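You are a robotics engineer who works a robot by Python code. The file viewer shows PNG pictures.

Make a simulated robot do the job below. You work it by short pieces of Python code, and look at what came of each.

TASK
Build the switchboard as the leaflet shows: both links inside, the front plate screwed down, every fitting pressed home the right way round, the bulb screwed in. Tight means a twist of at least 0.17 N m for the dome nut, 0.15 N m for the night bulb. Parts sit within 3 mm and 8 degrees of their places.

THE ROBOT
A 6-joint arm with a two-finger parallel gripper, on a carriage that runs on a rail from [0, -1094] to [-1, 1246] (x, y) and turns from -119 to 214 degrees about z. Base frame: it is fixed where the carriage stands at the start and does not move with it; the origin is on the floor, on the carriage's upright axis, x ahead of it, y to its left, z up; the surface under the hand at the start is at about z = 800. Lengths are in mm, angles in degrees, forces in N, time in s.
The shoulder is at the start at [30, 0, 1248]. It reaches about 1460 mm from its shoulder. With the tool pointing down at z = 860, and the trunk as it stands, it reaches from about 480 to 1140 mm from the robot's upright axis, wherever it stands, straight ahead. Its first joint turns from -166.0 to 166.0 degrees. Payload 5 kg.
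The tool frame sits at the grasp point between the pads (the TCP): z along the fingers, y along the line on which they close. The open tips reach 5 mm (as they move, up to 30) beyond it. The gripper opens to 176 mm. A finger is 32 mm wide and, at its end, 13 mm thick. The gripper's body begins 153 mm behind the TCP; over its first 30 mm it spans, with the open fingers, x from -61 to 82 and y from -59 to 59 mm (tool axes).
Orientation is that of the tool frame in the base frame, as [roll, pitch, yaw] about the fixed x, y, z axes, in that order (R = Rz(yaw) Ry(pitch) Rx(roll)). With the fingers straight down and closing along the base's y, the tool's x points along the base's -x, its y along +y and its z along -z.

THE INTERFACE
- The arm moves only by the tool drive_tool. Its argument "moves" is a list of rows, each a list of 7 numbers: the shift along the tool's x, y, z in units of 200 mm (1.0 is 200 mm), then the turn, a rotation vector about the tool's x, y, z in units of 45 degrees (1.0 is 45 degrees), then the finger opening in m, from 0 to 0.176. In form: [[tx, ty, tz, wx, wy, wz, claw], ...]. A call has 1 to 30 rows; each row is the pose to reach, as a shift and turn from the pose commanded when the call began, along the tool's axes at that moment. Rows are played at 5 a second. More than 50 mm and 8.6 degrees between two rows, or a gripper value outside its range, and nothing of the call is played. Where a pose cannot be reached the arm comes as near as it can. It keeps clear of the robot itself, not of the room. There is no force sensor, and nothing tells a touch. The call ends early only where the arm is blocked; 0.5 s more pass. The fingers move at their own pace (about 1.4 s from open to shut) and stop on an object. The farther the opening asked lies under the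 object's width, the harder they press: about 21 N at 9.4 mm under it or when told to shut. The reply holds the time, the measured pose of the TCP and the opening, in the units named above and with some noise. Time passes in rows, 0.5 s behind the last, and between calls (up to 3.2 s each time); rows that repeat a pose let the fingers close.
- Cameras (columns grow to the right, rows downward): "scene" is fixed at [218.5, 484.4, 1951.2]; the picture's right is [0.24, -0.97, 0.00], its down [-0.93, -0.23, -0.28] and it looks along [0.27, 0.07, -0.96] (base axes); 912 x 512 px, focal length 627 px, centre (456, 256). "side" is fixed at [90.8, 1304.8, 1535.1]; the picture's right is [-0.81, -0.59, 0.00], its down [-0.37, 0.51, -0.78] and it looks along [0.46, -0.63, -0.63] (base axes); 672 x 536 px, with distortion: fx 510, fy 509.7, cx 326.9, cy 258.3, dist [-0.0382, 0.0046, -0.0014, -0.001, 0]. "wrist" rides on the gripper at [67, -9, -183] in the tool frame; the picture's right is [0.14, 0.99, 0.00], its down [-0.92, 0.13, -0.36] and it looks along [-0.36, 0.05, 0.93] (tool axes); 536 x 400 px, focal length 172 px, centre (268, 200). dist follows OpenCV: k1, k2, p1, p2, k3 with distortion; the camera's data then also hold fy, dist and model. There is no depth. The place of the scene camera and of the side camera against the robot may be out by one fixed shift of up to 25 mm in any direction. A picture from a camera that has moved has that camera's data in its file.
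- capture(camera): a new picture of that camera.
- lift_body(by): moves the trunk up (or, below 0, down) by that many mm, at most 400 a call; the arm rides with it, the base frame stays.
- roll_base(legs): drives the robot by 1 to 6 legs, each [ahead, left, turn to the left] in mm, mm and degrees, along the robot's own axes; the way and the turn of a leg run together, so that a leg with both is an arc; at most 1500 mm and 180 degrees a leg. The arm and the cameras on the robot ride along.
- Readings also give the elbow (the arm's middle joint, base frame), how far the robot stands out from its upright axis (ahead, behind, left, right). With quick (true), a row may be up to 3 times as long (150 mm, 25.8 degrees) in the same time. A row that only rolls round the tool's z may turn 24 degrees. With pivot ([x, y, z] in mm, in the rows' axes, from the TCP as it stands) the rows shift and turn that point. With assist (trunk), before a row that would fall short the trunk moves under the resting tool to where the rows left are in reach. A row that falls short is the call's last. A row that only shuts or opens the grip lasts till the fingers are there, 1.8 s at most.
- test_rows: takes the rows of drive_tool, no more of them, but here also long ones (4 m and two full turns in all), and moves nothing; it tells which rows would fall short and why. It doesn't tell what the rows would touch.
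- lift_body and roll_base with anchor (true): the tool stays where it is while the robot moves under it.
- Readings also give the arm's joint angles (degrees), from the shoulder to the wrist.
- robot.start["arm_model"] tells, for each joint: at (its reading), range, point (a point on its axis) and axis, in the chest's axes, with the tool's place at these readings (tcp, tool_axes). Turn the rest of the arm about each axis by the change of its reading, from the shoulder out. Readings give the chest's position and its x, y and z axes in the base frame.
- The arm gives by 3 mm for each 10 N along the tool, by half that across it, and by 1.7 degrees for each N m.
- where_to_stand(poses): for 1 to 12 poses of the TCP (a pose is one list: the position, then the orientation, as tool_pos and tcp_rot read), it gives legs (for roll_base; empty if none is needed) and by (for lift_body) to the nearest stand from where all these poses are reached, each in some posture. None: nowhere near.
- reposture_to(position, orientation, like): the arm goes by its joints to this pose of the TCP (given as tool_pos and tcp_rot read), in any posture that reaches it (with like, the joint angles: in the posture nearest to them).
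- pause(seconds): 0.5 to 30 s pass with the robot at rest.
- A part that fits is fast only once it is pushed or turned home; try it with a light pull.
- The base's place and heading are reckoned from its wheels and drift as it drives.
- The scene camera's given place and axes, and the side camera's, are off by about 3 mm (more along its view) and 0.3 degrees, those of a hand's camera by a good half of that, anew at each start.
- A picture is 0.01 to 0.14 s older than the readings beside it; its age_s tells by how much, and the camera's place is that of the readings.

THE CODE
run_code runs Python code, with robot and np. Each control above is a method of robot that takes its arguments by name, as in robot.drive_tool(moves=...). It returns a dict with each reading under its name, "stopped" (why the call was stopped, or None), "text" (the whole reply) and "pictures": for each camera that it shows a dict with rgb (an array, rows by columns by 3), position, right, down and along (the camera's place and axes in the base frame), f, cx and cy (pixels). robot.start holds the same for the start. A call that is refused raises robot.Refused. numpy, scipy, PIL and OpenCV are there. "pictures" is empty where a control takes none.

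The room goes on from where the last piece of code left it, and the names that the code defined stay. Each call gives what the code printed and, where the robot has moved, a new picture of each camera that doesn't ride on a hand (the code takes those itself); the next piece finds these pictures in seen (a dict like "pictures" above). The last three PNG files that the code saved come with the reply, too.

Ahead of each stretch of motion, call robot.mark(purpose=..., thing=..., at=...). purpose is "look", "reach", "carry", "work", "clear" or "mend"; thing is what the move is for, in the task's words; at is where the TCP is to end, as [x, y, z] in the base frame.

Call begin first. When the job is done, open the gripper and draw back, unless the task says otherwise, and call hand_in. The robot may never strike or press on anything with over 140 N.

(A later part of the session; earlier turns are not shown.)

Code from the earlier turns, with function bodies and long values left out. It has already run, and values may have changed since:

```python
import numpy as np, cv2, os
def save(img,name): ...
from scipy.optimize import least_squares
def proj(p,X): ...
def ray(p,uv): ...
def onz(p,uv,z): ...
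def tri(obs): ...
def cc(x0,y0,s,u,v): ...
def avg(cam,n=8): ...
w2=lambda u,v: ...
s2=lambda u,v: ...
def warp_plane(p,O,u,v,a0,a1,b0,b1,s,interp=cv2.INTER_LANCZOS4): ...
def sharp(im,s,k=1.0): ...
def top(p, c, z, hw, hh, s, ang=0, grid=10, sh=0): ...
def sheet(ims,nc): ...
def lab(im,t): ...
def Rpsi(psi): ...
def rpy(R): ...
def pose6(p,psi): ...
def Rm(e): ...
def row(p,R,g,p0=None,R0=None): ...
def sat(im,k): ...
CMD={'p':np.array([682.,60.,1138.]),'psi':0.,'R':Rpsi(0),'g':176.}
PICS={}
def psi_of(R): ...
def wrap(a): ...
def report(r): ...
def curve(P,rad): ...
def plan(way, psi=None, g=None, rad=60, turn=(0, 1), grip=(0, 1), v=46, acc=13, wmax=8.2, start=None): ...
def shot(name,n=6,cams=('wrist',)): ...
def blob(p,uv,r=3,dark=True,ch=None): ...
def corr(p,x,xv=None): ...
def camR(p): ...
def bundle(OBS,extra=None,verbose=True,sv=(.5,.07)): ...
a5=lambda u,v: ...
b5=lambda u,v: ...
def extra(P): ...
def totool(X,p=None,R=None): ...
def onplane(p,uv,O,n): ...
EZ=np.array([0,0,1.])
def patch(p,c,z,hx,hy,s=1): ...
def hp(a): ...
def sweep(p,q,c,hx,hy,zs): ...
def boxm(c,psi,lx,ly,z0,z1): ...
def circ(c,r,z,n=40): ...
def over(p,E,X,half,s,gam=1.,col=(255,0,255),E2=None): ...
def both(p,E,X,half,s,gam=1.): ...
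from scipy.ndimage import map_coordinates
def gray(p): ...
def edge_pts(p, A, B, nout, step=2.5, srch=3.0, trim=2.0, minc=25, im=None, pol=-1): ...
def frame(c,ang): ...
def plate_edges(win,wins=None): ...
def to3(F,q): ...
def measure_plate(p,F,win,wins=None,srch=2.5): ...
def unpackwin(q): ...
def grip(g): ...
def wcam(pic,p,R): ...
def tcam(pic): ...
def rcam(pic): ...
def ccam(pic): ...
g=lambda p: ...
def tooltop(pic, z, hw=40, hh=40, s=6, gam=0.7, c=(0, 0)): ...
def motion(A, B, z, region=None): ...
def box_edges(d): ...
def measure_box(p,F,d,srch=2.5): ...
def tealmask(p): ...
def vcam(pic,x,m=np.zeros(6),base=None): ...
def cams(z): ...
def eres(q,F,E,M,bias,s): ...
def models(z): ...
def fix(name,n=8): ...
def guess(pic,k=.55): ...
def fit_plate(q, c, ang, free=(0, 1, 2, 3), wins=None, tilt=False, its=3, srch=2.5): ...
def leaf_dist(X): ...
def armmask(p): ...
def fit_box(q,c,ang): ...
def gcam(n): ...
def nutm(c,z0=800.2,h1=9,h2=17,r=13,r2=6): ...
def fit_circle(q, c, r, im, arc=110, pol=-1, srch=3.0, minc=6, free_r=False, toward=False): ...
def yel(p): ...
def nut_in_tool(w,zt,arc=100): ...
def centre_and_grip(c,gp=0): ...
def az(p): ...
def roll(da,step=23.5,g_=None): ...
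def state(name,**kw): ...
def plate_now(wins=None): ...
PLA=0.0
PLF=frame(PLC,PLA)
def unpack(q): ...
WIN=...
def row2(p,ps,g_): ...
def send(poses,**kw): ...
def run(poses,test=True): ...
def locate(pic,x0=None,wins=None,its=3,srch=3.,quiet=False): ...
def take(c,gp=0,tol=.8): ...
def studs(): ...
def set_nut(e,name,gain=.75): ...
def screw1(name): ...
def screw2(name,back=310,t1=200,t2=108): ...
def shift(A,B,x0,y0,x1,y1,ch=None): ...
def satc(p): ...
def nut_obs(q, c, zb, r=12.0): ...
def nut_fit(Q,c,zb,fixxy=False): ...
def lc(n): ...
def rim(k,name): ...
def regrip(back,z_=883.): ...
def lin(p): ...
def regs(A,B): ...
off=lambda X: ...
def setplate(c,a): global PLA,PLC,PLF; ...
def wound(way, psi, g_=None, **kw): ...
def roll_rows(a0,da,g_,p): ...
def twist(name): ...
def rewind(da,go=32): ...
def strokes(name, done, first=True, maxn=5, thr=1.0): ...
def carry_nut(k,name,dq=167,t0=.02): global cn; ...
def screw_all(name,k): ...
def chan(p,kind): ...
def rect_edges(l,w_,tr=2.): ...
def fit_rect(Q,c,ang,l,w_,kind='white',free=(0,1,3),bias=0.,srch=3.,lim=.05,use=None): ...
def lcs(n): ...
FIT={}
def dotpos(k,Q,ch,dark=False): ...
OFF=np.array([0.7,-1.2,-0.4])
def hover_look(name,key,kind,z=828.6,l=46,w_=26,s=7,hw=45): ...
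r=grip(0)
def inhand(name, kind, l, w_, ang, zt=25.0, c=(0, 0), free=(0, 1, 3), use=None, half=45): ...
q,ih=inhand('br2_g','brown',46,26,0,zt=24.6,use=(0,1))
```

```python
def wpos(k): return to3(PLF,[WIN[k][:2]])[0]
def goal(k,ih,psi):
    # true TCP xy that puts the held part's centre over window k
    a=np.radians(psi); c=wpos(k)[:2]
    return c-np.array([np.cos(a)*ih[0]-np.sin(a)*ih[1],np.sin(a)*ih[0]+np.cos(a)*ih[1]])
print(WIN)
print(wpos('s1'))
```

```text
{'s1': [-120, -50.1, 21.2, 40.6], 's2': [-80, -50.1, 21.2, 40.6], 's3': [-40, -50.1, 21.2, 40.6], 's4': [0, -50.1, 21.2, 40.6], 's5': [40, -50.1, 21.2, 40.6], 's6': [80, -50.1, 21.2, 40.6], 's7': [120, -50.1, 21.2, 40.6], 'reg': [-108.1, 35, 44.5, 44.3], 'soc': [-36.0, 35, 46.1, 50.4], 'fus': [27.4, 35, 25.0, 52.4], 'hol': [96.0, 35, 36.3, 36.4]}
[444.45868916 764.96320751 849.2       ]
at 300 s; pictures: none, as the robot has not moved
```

```python
INST={}   # installed fittings: window -> (l along x, w along y, height)
def empty(): return [k for k in WIN if k not in INST]
def hullmask(m,q,E,dil=2):
    P=np.vstack([proj(q,e) for e in E]); h=cv2.convexHull(P.astype(np.float32)).round().astype(np.int32)
    mm=np.zeros(m.shape,np.uint8); cv2.fillConvexPoly(mm,h,1); mm=cv2.dilate(mm,np.ones((2*dil+1,)*2,np.uint8))
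    return m&(mm==0)
def held_edges(ih,q,depth=29.):
    # the held part's box in the world, from the pseudo-world fit
    E=boxm(ih,ih[3],ih[4],ih[5],ih[2],ih[2]-8)+boxm(ih,ih[3],ih[4]-6,ih[5]-6,ih[2]-8,ih[2]-depth)
    return [q['tp']+(q['tR']@Rpsi(0).T@e.T).T for e in E]
def where(name,ih=None,k=None,depth=29.,show=True,x0=None):
    w=shot(name,5)
    if x0 is None:
        x0=guess(w); x0[2]=w['read']['tool_pos'][2]-w['cmd']['p'][2]; x0[:2]+=OFF[:2]*.6
    q=vcam(w,x0); m=tealmask(w)
    if ih is not None: m=hullmask(m,q,held_edges(ih,q,depth),3)
    for kk,(l,w_,h) in INST.items(): m=hullmask(m,q,boxm(wpos(kk),0,l,w_,849.2,849.2+h),3)
    for su in(1,-1):
        for sv in(1,-1): m=hullmask(m,q,boxm(to3(PLF,[[146*su,96*sv]])[0],0,24,24,849.2,866),1)
    w['mask']=m
    q=locate(w,x0=x0,wins=empty(),srch=4)
    print('   true tcp',q['tp'].round(2),'twist',q['x'][5].round(2))
    if ih is not None and k is not None:
        Rw=q['tR']@Rpsi(0).T; cb=q['tp']+Rw@np.array([ih[0],ih[1],ih[2]-depth]); ct=q['tp']+Rw@ih[:3]
        q['err']=wpos(k)[:2]-cb[:2]; q['eang']=(PLA-(CMD['psi']+q['x'][5]+ih[3])+45)%90-45
        print('   part foot',cb.round(2),'top',ct.round(2),'-> move by',q['err'].round(2),'turn by',round(q['eang'],2))
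    if show:
        E=[]
        for kk in empty(): E+=boxm(wpos(kk),PLA,WIN[kk][3],WIN[kk][2],849.2,849.2)
        X=wpos(k) if k else q['tp']-[0,0,50]
        save(np.hstack([over(q,[],X,63,5,.7),over(q,E,X,63,5,.7,E2=held_edges(ih,q,depth) if ih is not None else None)]),'a.png')
    return q
ih[0]=-.7; ih[3]=0
tg=goal('s1',ih,0)-OFF[:2]
robot.mark(purpose='carry',thing='brown switch',at=[round(tg[0],1),round(tg[1],1),882])
r=run(plan([[655.6,937.5,930],[tg[0],tg[1],930],[tg[0],tg[1],908]],psi=0,rad=50,turn=(.12,.9)))
q=where('s1_h',ih,'s1')
```

```text
t=303.9 cmd [444.5 766.2 908. ] 0.0 err [ 0.7  0.2 -0.7] [-0.1  0.1 -0.2] gap 26.1 q7 49.7 
located [ 0.96 -0.46 -1.37 -0.28  0.05 -0.17] 198 0.41
   true tcp [445.42 765.7  906.63] twist -0.17
   part foot [444.67 765.44 853.03] top [444.7  765.58 882.03] -> move by [-0.21 -0.47] turn by 0.04
at 304 s; pictures: scene, side, a.png
```

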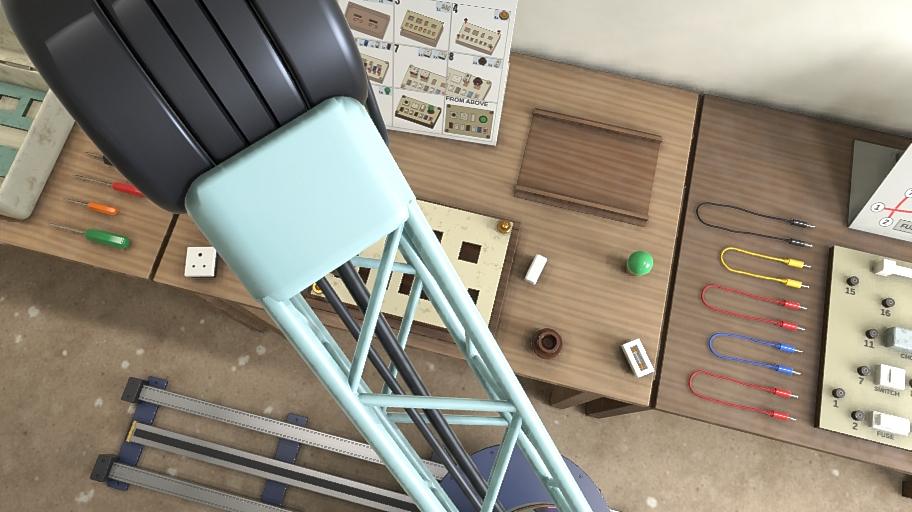

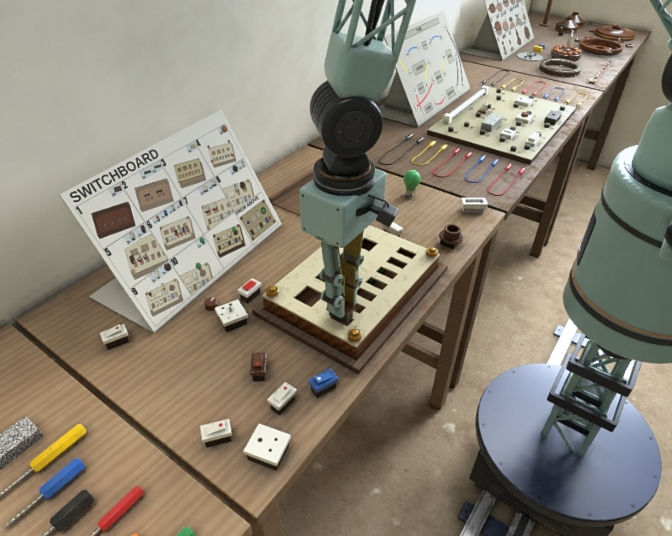

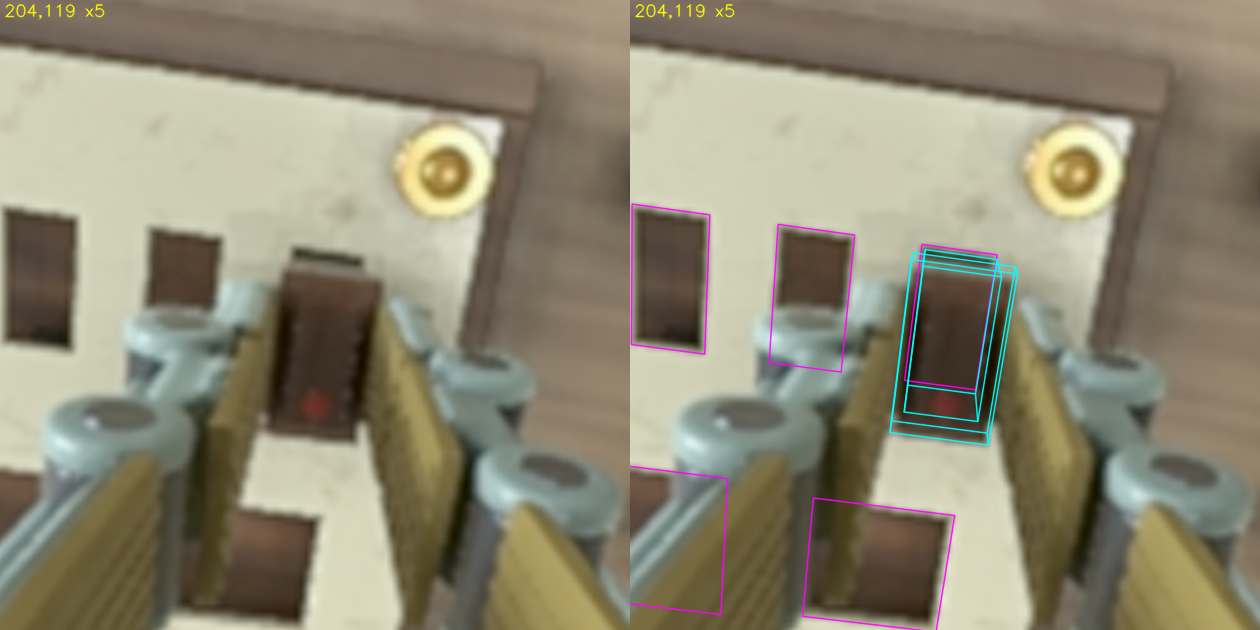

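```python
E=boxm(wpos('s1'),PLA,40.6,21.2,849.2,849.2)
X=wpos('s1')+[-10,0,0]
save(np.hstack([over(q,[],X,24,13,.6),over(q,E,X,24,13,.6,E2=held_edges(ih,q))]),'a.png')
sd=fix('side',8)
save(np.hstack([over(sd,[],wpos('s1')+[0,0,15],32,10,.7),over(sd,E,wpos('s1')+[0,0,15],32,10,.7,E2=held_edges(ih,q))]),'b.png')
```

```text
at 304 s; pictures: a.png, b.png
```

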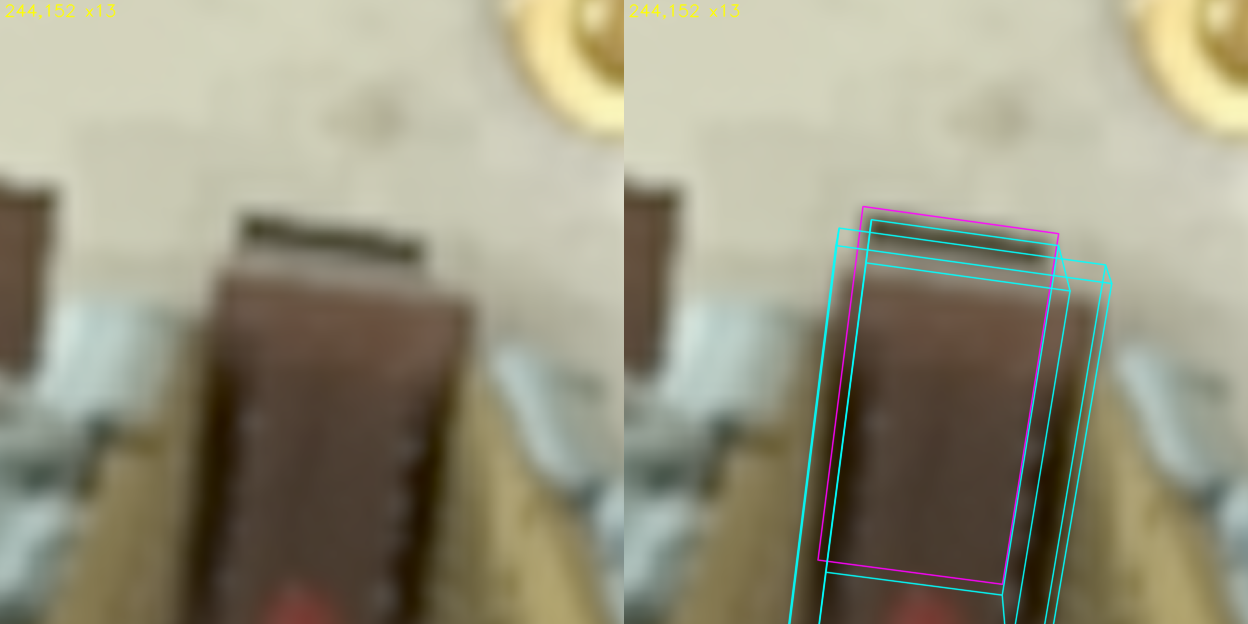

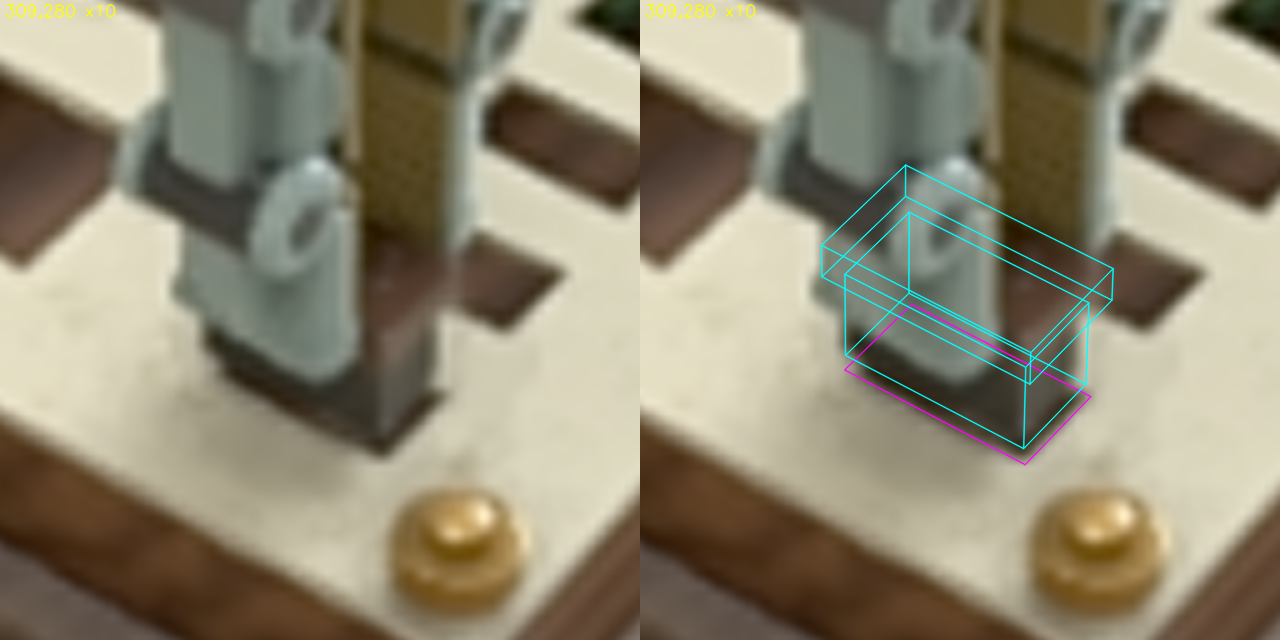

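```python
import matplotlib
```

```text
Traceback (most recent call last):
  File "code94", line 1, in <module>
    import matplotlib
ModuleNotFoundError: No module named 'matplotlib'
at 304 s; pictures: none, as the robot has not moved
```

```python
def prof(pic,P0,P1,side,n=121,wd=5):
    ts=np.linspace(0,1,n); out=np.zeros((n,3))
    for s_ in np.linspace(-wd,wd,11):
        U=proj(pic,np.array(P0)+ts[:,None]*(np.array(P1)-P0)+s_*np.array(side))-.5
        for c_ in range(3): out[:,c_]+=map_coordinates(pic['rgb'][...,c_],[U[:,1],U[:,0]],order=3)/11
    return out
for nm in('br2_g','s1_h'):
    qq=wcam(PICS[nm],np.zeros(3),Rpsi(0)); print(nm,qq['position'])
    pr=prof(qq,[-32,0,-24.6],[28,0,-24.6],[0,1,0],121)
    for i in list(range(0,40))+list(range(100,121)): print('%.1f:%d,%d,%d'%(-32+i*.5,*pr[i]),end='  ')
    print()
```

```text
br2_g [-68.23442026 -10.30095358 182.19725821]
-32.0:59,50,37  -31.5:58,50,36  -31.0:58,49,36  -30.5:57,48,36  -30.0:56,48,35  -29.5:55,46,34  -29.0:52,44,33  -28.5:49,42,30  -28.0:46,39,28  -27.5:44,37,26  -27.0:43,36,26  -26.5:42,35,25  -26.0:41,34,25  -25.5:41,33,24  -25.0:42,33,23  -24.5:44,34,23  -24.0:49,37,26  -23.5:57,42,30  -23.0:64,47,34  -22.5:71,51,37  -22.0:74,52,38  -21.5:75,52,38  -21.0:74,50,36  -20.5:71,48,34  -20.0:69,45,31  -19.5:66,44,30  -19.0:64,42,29  -18.5:63,42,29  -18.0:62,41,28  -17.5:61,40,28  -17.0:60,40,27  -16.5:59,39,27  -16.0:58,38,26  -15.5:57,37,25  -15.0:57,37,25  -14.5:59,38,26  -14.0:61,40,28  -13.5:63,43,30  -13.0:65,44,31  -12.5:65,44,32  18.0:59,39,30  18.5:57,39,30  19.0:54,39,30  19.5:52,38,29  20.0:49,36,28  20.5:48,35,27  21.0:48,36,27  21.5:51,40,30  22.0:58,46,35  22.5:67,55,42  23.0:77,65,51  23.5:87,74,59  24.0:94,81,65  24.5:98,85,67  25.0:100,86,68  25.5:101,87,68  26.0:101,87,68  26.5:102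,88,68  27.0:103,88,68  27.5:104,90,69  28.0:106,91,70  
s1_h [-68.23442026 -10.30095358 182.19725821]
-32.0:172,171,141  -31.5:171,171,141  -31.0:171,170,141  -30.5:171,170,141  -30.0:170,170,141  -29.5:170,169,141  -29.0:168,167,140  -28.5:161,161,135  -28.0:147,147,123  -27.5:123,123,101  -27.0:94,93,74  -26.5:65,64,47  -26.0:44,43,28  -25.5:38,36,22  -25.0:46,43,30  -24.5:61,58,45  -24.0:76,72,58  -23.5:86,81,66  -23.0:92,85,70  -22.5:93,84,69  -22.0:89,78,63  -21.5:82,68,53  -21.0:73,57,43  -20.5:65,48,34  -20.0:61,43,29  -19.5:59,40,27  -19.0:58,39,26  -18.5:58,39,26  -18.0:57,38,26  -17.5:56,37,25  -17.0:55,36,24  -16.5:54,35,23  -16.0:53,35,23  -15.5:52,34,23  -15.0:51,33,22  -14.5:49,32,22  -14.0:47,31,20  -13.5:44,29,19  -13.0:42,28,18  -12.5:41,27,18  18.0:43,28,20  18.5:45,32,23  19.0:47,35,25  19.5:48,36,26  20.0:48,37,26  20.5:49,38,27  21.0:55,45,32  21.5:68,59,44  22.0:87,80,63  22.5:111,106,86  23.0:136,132,110  23.5:158,155,131  24.0:173,171,145  24.5:181,179,152  25.0:183,182,153  25.5:182,181,152  26.0:181,180,150  26.5:181,179,149  27.0:181,179,148  27.5:182,180,149  28.0:183,182,150
at 304 s; pictures: none, as the robot has not moved
```

```python
ih[0]=.85; ih[4]=44.
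p=CMD['p']+[-1.6,-.4,0]
robot.mark(purpose='work',thing='brown switch',at=[round(p[0],1),round(p[1],1),879])
r=send([(p+[0,0,-1],0,0),(p+[0,0,-3],0,0),(p+[0,0,-7],0,0),(p+[0,0,-12],0,0)])
q=where('s1_i',ih,'s1')
```

```text
t=305.0 cmd [442.9 765.8 896. ] 0.0 err [ 1.2 -0.7 -0.4] [-0.2  0.1 -0.2] gap 26.1 q7 50.0 
located [ 0.85 -1.   -0.65 -0.39  0.11 -0.2 ] 216 0.43
   true tcp [443.71 764.76 895.35] twist -0.2
   part foot [444.45 764.39 841.75] top [444.51 764.59 870.75] -> move by [0.01 0.57] turn by 0.06
at 305 s; pictures: scene, side, a.png
```

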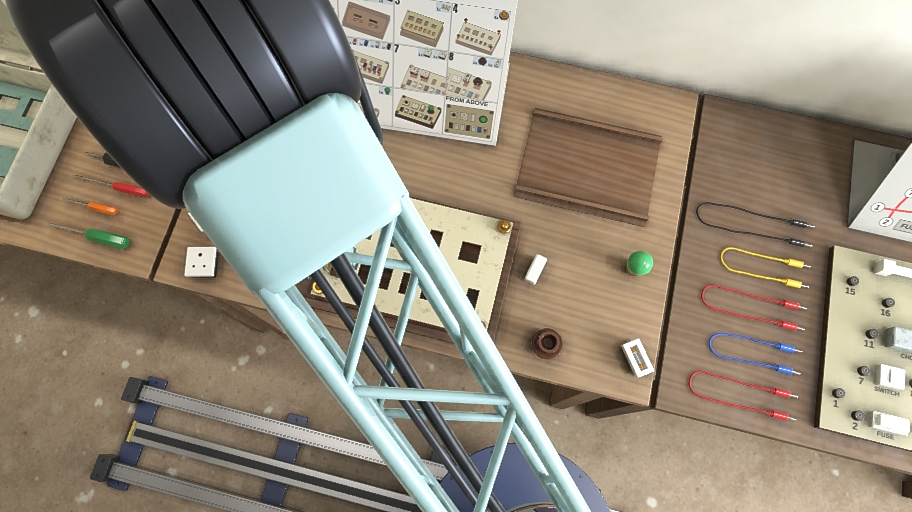

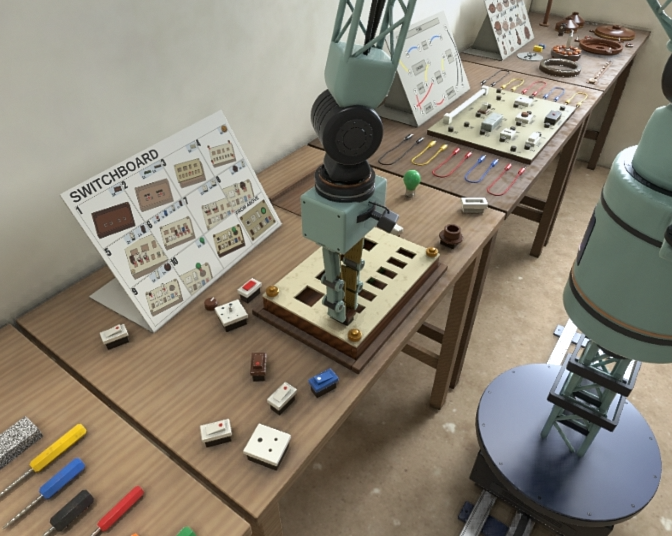

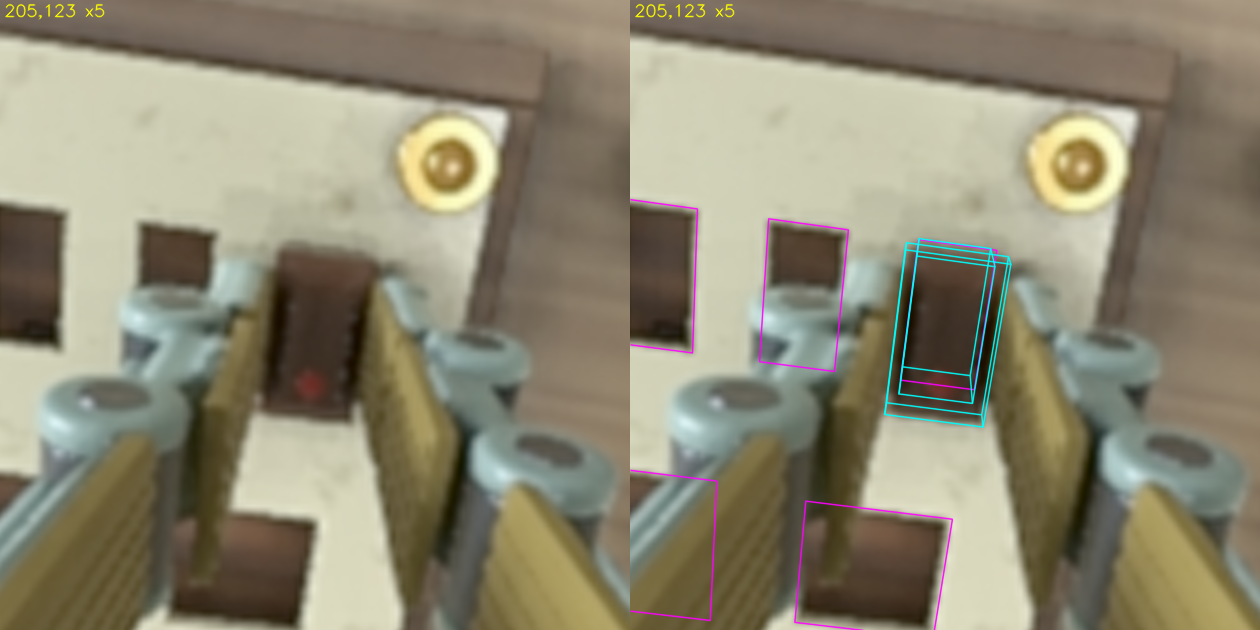

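```python
p=CMD['p']+[0,.3,0]
r=send([(np.r_[p[:2],z_],0,0) for z_ in(891,885.5,881,878,876.5)])
q=where('s1_p',ih,'s1')
def dot_in_hand(name,zt=17.):
    w=PICS[name]; qq=wcam(w,np.zeros(3),Rpsi(0)); im=w['rgb']; red=im[...,0]-(im[...,1]+im[...,2])/2
    u=proj(qq,[[0,0,-zt]])[0]; x0,y0=int(u[0])-16,int(u[1])-16; sub=cv2.GaussianBlur(red,(0,0),1)[y0:y0+32,x0:x0+32]
    j=np.unravel_index(np.argmax(sub),sub.shape); yy,xx=np.mgrid[:32,:32]; m=np.hypot(yy-j[0],xx-j[1])<4.5
    wt=np.clip(sub-(sub[j]+np.median(sub[m^(np.hypot(yy-j[0],xx-j[1])<3.7)]))/2,0,None)*m
    uv=np.array([(wt*xx).sum(),(wt*yy).sum()])/wt.sum()+[x0+.5,y0+.5]
    return uv.round(2),onz(qq,uv,-zt).round(2)
for n_ in('br2_g','s1_h','s1_i','s1_p'): print(n_,dot_in_hand(n_))
sd=fix('side',8)
E=boxm(wpos('s1'),PLA,44,26,849.2,857.2)
save(np.hstack([over(sd,[],wpos('s1')+[0,0,15],32,10,.7),over(sd,E,wpos('s1')+[0,0,15],32,10,.7)]),'b.png')
```

```text
t=306.1 cmd [442.9 766.1 876.5] 0.0 err [ 2.3 -0.5  5.7] [-0.2  0.1 -0.1] gap 26.1 q7 50.2 
located [ 1.34 -1.1   5.35 -0.46  0.06 -0.17] 218 0.39
   true tcp [444.2  764.96 881.85] twist -0.17
   part foot [445.   764.53 828.25] top [445.03 764.76 857.25] -> move by [-0.54  0.44] turn by 0.04
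br2_g (array([267.1 , 199.97]), array([  9.62,  -0.1 , -17.  ]))
s1_h (array([267.08, 200.16]), array([  9.87,  -0.08, -17.  ]))
s1_i (array([267.09, 200.19]), array([  9.9 ,  -0.06, -17.  ]))
s1_p (array([267.07, 200.19]), array([  9.91,  -0.09, -17.  ]))
at 306 s; pictures: scene, side, a.png, b.png
```

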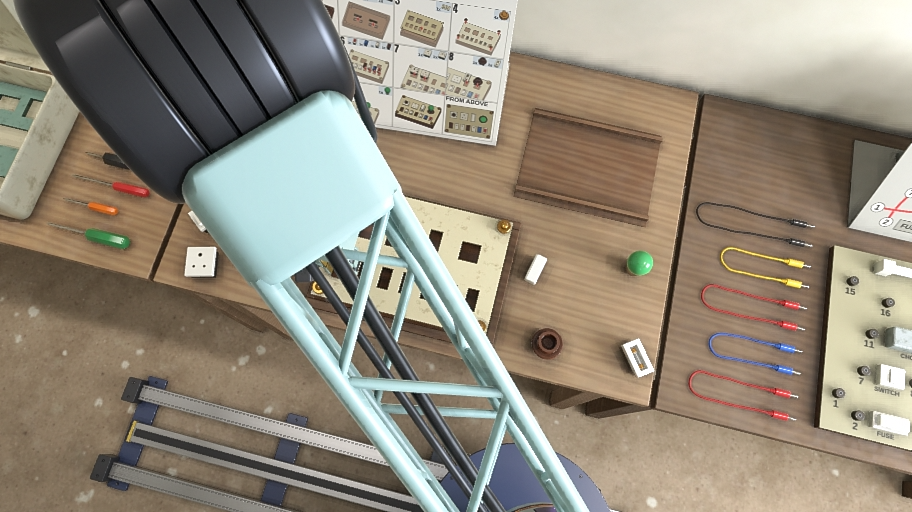

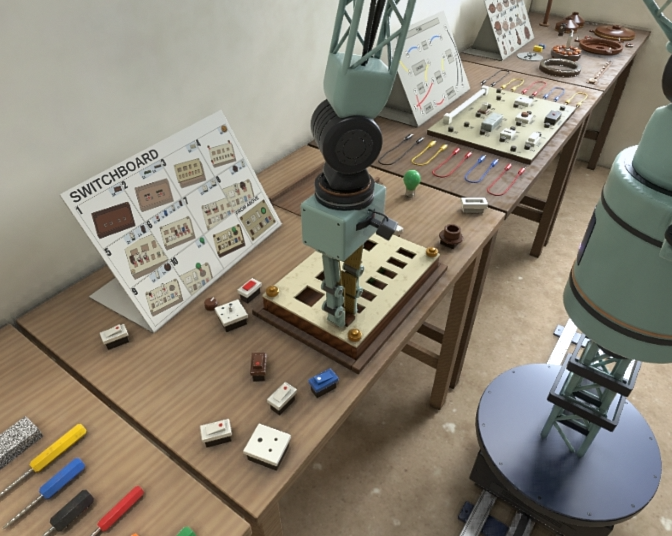

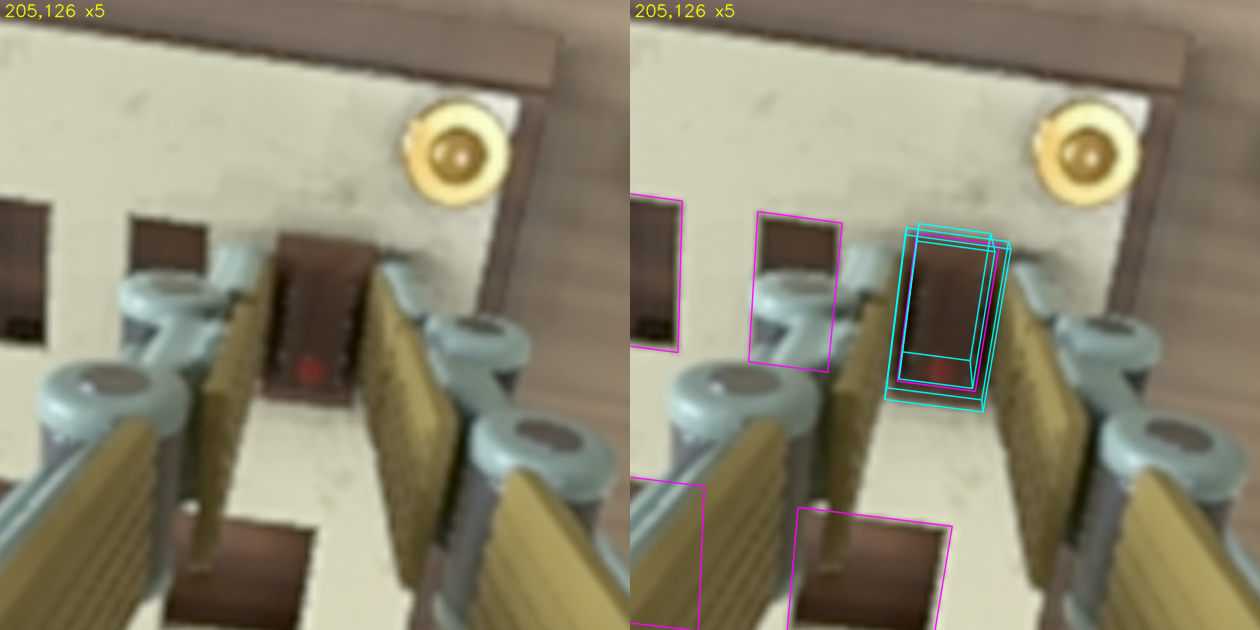

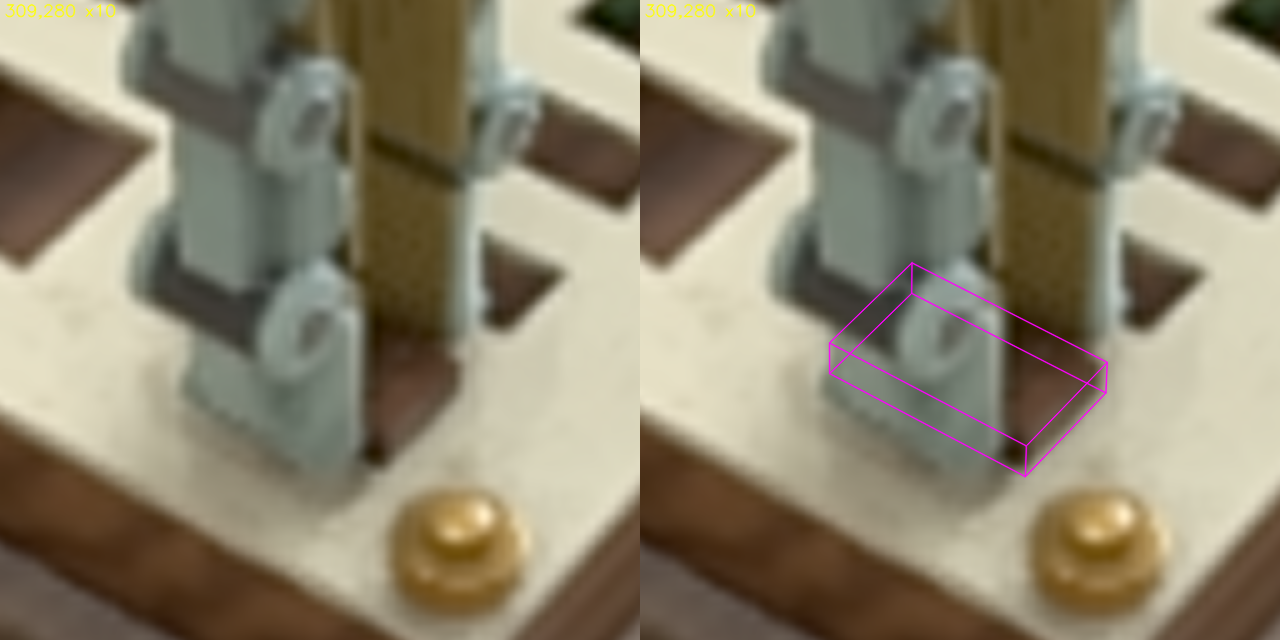

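```python
p=CMD['p'].copy()
r=send([(np.r_[p[:2],z_],0,0) for z_ in(881,885)])
q=where('s1_t',ih,'s1')
print(dot_in_hand('s1_t'), motion(PICS['s1_p'],PICS['s1_t'],849.2,region=lambda X:(abs(X[:,0]-494)<105)&(abs(X[:,1]-645)<155)))
```

```text
t=306.7 cmd [442.9 766.1 885. ] 0.0 err [ 2.3 -0.5 -2.8] [-0.2  0.1 -0.1] gap 26.1 q7 49.9 
located [ 1.42 -1.08 -3.2  -0.42  0.14 -0.12] 216 0.43
   true tcp [444.28 764.99 881.8 ] twist -0.12
   part foot [445.   764.59 828.2 ] top [445.07 764.8  857.2 ] -> move by [-0.54  0.37] turn by -0.01
(array([267.02, 200.13]), array([  9.84,  -0.16, -17.  ])) (array([ 0.06,  0.02, -0.07,  0.04,  0.07,  0.05]), 58, np.float64(0.47))
at 307 s; pictures: scene, side, a.png
```

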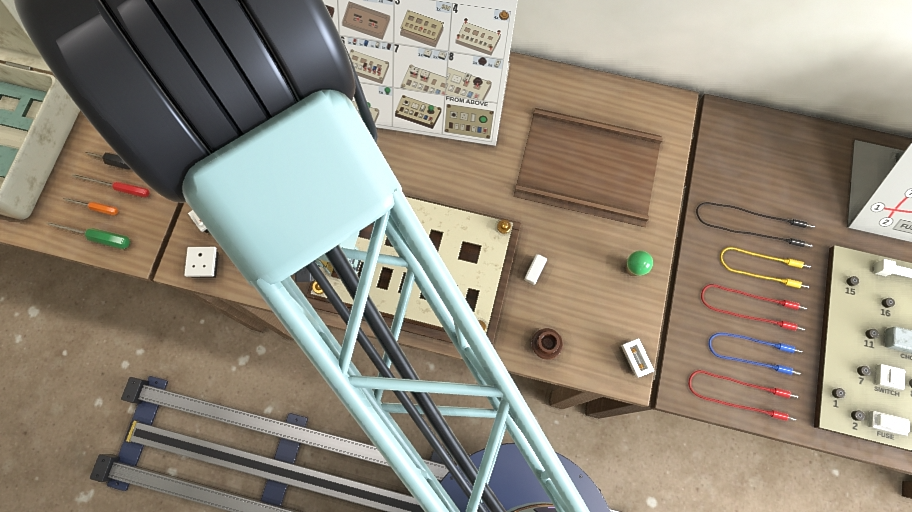

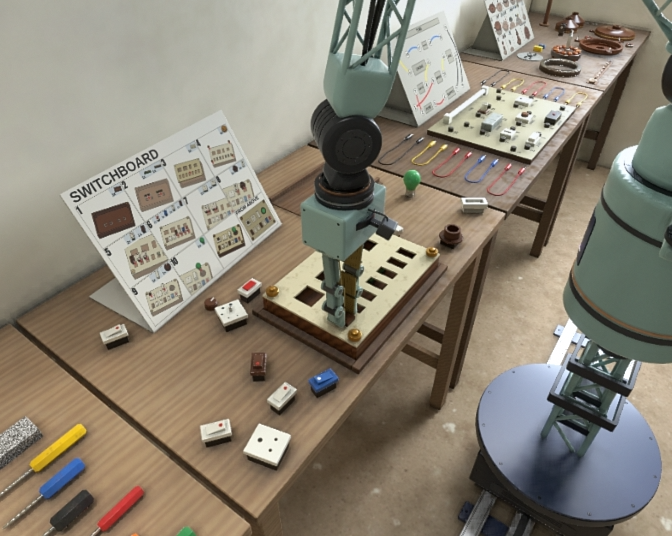

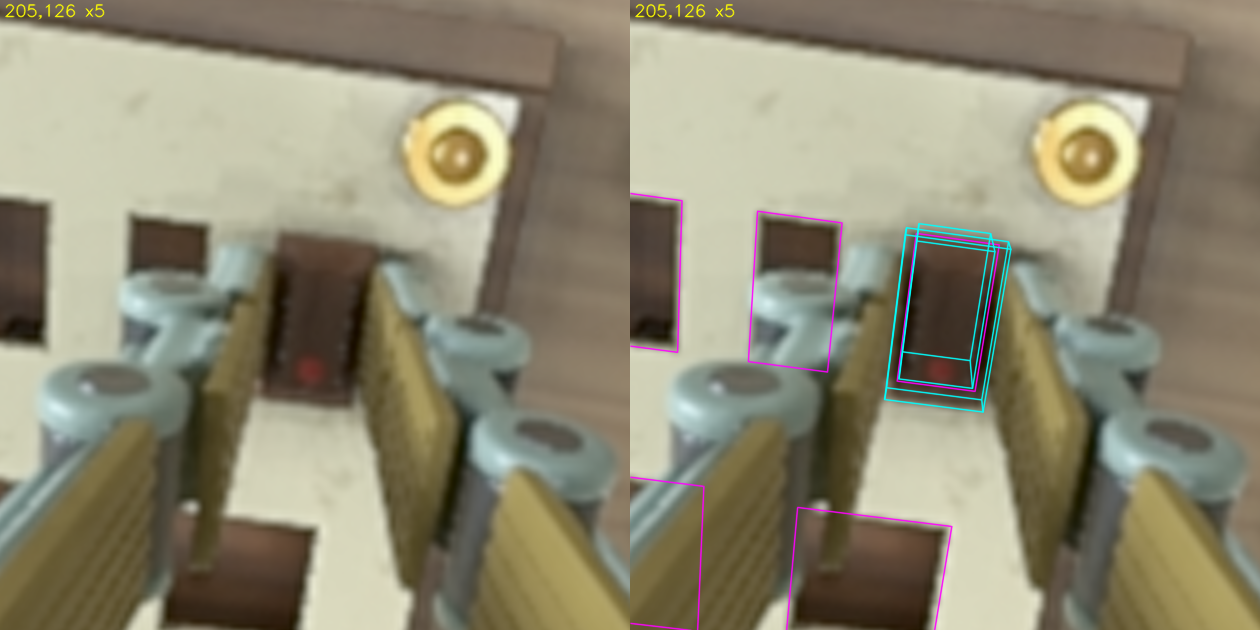

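```python
INST['s1']=(44,26,16)
def hover_look(name,key,kind,z=829.,l=44,w_=26,bias=0.,half=45,free=(0,1,3)):
    w=shot(name,5); x=guess(w); x[:3]+=OFF*np.array([.5,.5,.5]); q=vcam(w,x); f=FIT[key]
    xx,n,e=fit_rect([q],np.array([f[0],f[1],z]),f[3],l,w_,kind,free=free,srch=4,bias=bias)
    q['d']=xx[:2]-q['tp'][:2]; q['da']=(xx[3]-CMD['psi']-x[5]+45)%90-45
    print(key,'wrist fit',xx.round(2),n,e,' rel. to tcp',q['d'].round(2),'dpsi',round(q['da'],2))
    E=boxm(xx,xx[3],xx[4],xx[5],z,z)
    save(np.hstack([over(q,[],xx[:3],half,315/half,.7),over(q,E,xx[:3],half,315/half,.7)]),'a.png')
    return q,xx
OFF=np.array([0.9,-0.9,-0.6])
robot.mark(purpose='clear',thing='brown switch',at=[443,766,918])
r=grip(38)
robot.mark(purpose='reach',thing='white switch',at=[434,948,853.7])
t_=np.array([434.8,947.4])-OFF[:2]
r=run(plan([[443,766,922],[t_[0],t_[1],922],[t_[0],t_[1],885]],psi=-1.3,g=57,rad=45,grip=(.2,.7)))
q,xx=hover_look('w2_h','W2','white',free=(0,1,3,4,5))
```

```text
t=307.5 cmd [442.9 766.1 885. ] 0.0 err [ 2.1 -0.5 -0.8] [-0.1  0.1 -0.1] gap 38.1 q7 49.9 
t=309.8 cmd [433.9 948.3 885. ] -1.3 err [ 2.6 -0.5  1. ] [-0.2 -0.2  0.1] gap 56.7 q7 60.4 
W2 wrist fit [435.17 948.23 829.   -91.77  46.03  26.47] 44 0.27  rel. to tcp [-0.61  0.65] dpsi -0.53
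at 310 s; pictures: scene, side, a.png
```

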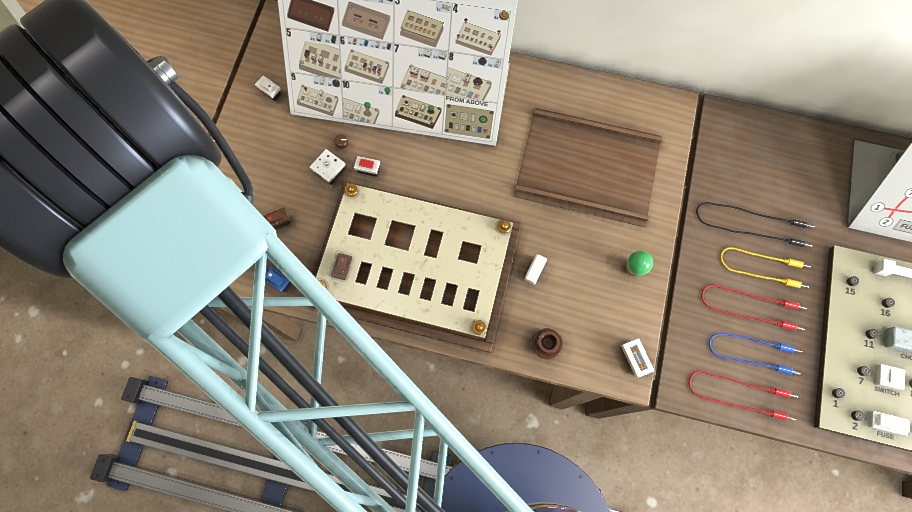

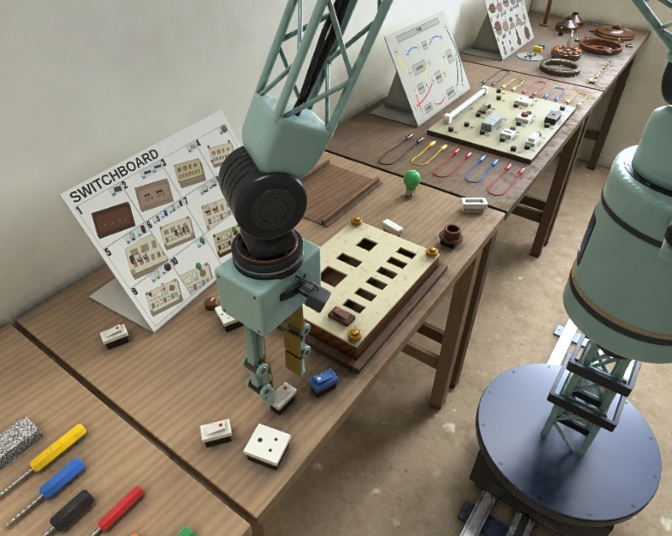

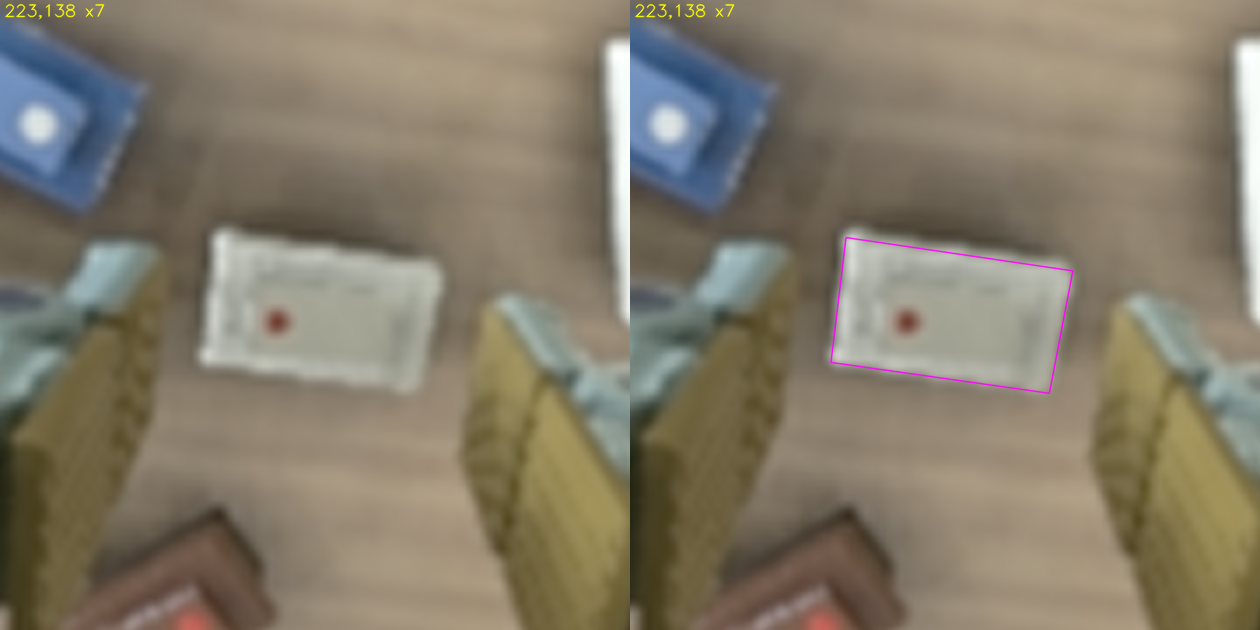

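```python
def pick(q,z=853.7,dx=(0,0)):
    p=CMD['p'][:2]+q['d']+dx
    r=run(plan([[p[0],p[1],z]],psi=CMD['psi']+q['da'],turn=(0,.7),v=16,acc=7))
    return grip(0)
r=pick(q,dx=(-.3,0))
def sil_fit(q,c,ang,l,w_,kind,t=8.,use=(0,1,2,3),free=(0,1,3,6),bias=0.,srch=3.,im=None,sgn=1):
    # flange outline: top edges facing away, bottom edges facing the camera; x=[cx,cy,cz,ang,l,w,bias]
    x=np.r_[c,ang,l,w_,bias]; fr=list(free); im=chan(q,kind)*sgn if im is None else im; q={k:v for k,v in q.items() if k!='mask'}
    def ends(x,i):
        F=frame(x[:3],x[3]); a,b,n=rect_edges(x[4],x[5],3.)[i]; A,B=to3(F,[a,b]); n3=n[0]*F[1]+n[1]*F[2]
        if (q['position']-(A+B)/2)@n3>0: A=A-t*EZ; B=B-t*EZ
        return A,B,n3
    for it in range(4):
        M=[]
        for i in use:
            A,B,n3=ends(x,i); tt,U,N=edge_pts(q,A,B,n3,srch=srch if it==0 else 1.8,step=1.5,trim=.5,minc=6,im=im)
            if len(tt): M.append((i,tt,U,N))
        def f(y):
            xx=x.copy(); xx[fr]=y; o=[]
            for i,tt,U,N in M:
                A,B,n3=ends(xx,i); o.append((((U-proj(q,A+tt[:,None]*(B-A)))*N).sum(1)-xx[6])/.3)
            return np.concatenate(o+[(y-x[fr])/5])
        s=least_squares(f,x[fr],loss='cauchy'); x[fr]=s.x
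    return x,[len(m[1]) for m in M],np.median(np.abs(s.fun)).round(2)
w=shot('w2_g',6); qq=wcam(w,np.zeros(3),Rpsi(0))
xx,n,e=sil_fit(qq,[0,0,-24.6],-90,44,26,'white',use=(2,3),free=(0,3,6)); print(xx.round(2),n,e, dot_in_hand('w2_g'))
E=boxm(xx,xx[3],44,26,-24.6,-32.6)
save(np.hstack([over(qq,[],xx[:3],35,9,.7),over(qq,E,xx[:3],35,9,.7)]),'a.png')
pr=prof(qq,[-22,-3,-24.6],[20,-3,-24.6],[0,1,0],85,wd=3); print('  '.join('%.1f:%d'%(-22+i*.5,pr[i,2]) for i in range(85)))
```

```text
t=311.0 cmd [433.  949.  853.7] -1.8 err [ 1.7 -0.5 -0.7] [-0.2   0.01 -0.07] gap 56.7 q7 60.9 
t=312.1 cmd [433.  949.  853.7] -1.8 err [ 1.8 -0.7 -0.8] [-0.2   0.01 -0.07] gap 44.7 q7 60.9 
[  0.8    0.   -24.6  -90.43  44.    26.     0.27] [20, 14] 0.31 (array([260.96, 192.27]), array([  0.64,  -8.89, -17.  ]))
-22.0:42  -21.5:40  -21.0:38  -20.5:36  -20.0:33  -19.5:31  -19.0:29  -18.5:28  -18.0:27  -17.5:24  -17.0:21  -16.5:20  -16.0:24  -15.5:35  -15.0:51  -14.5:68  -14.0:83  -13.5:94  -13.0:99  -12.5:100  -12.0:99  -11.5:97  -11.0:93  -10.5:88  -10.0:83  -9.5:77  -9.0:71  -8.5:68  -8.0:67  -7.5:68  -7.0:71  -6.5:75  -6.0:80  -5.5:84  -5.0:87  -4.5:88  -4.0:89  -3.5:89  -3.0:88  -2.5:87  -2.0:86  -1.5:85  -1.0:85  -0.5:84  0.0:84  0.5:84  1.0:84  1.5:84  2.0:84  2.5:83  3.0:83  3.5:84  4.0:85  4.5:86  5.0:87  5.5:88  6.0:88  6.5:89  7.0:89  7.5:89  8.0:89  8.5:89  9.0:90  9.5:89  10.0:86  10.5:82  11.0:78  11.5:76  12.0:76  12.5:77  13.0:79  13.5:79  14.0:76  14.5:72  15.0:69  15.5:67  16.0:66  16.5:66  17.0:67  17.5:69  18.0:70  18.5:71  19.0:72  19.5:72  20.0:72
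at 312 s; pictures: scene, side, a.png
```

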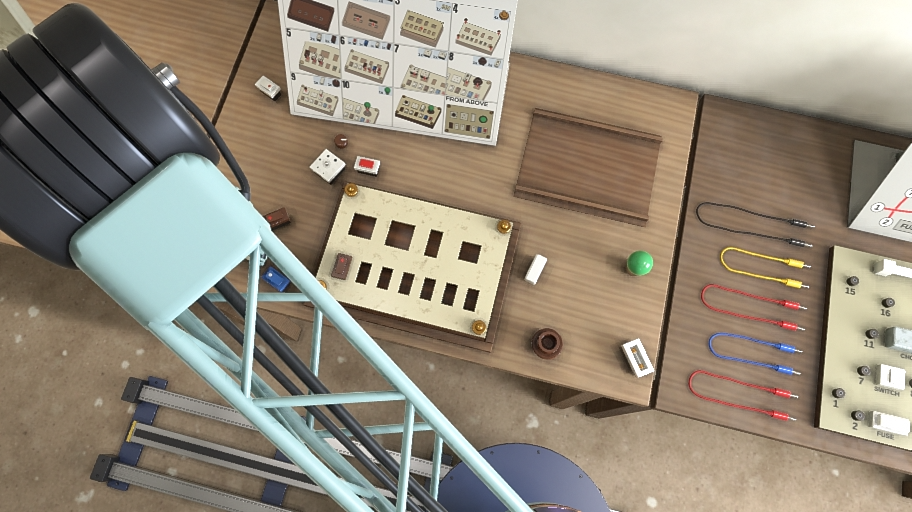

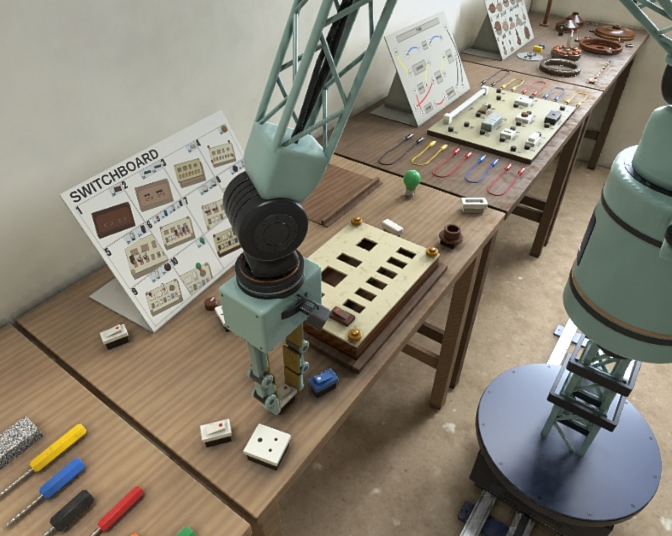

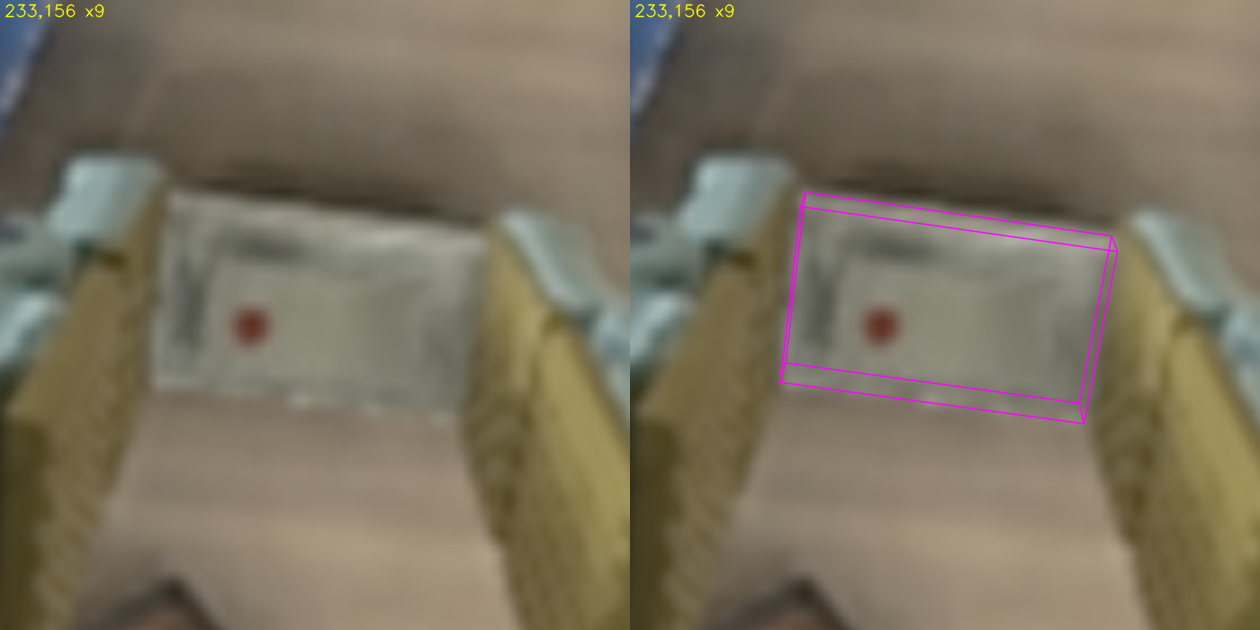

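```python
def carry(k,ih,psi,thing,zh=908,zt=935,depth=29.,turn=(.12,.9),via=(),zend=882,**kw):
    tg=goal(k,ih,psi)-OFF[:2]; p=CMD['p']
    robot.mark(purpose='carry',thing=thing,at=[round(tg[0],1),round(tg[1],1),zend])
    r=run(plan([[p[0],p[1],zt]]+list(via)+[[tg[0],tg[1],zt],[tg[0],tg[1],zh]],psi=psi,rad=45,turn=turn,**kw))
    return where(k+'_h',ih,k,depth=depth)
ih=np.array([.65,0,-24.4,-90,44,26.])
q=carry('s2',ih,90,'white switch'); print(dot_in_hand('s2_h'))
```

```text
t=315.9 cmd [443.5 725.2 908. ] 90.0 err [ 1.4 -0.4 -0.5] [-0.4 -0.2 -0.2] gap 44.7 q7 -41.1 
located [ 0.13 -0.78 -0.72 -0.28 -0.25 -0.21] 221 0.39
   true tcp [443.59 724.44 907.28] twist -0.21
   part foot [443.83 724.82 853.87] top [443.7  724.96 882.87] -> move by [0.54 0.14] turn by 0.07
(array([260.92, 192.16]), array([  0.51,  -8.95, -17.  ]))
at 316 s; pictures: scene, side, a.png
```

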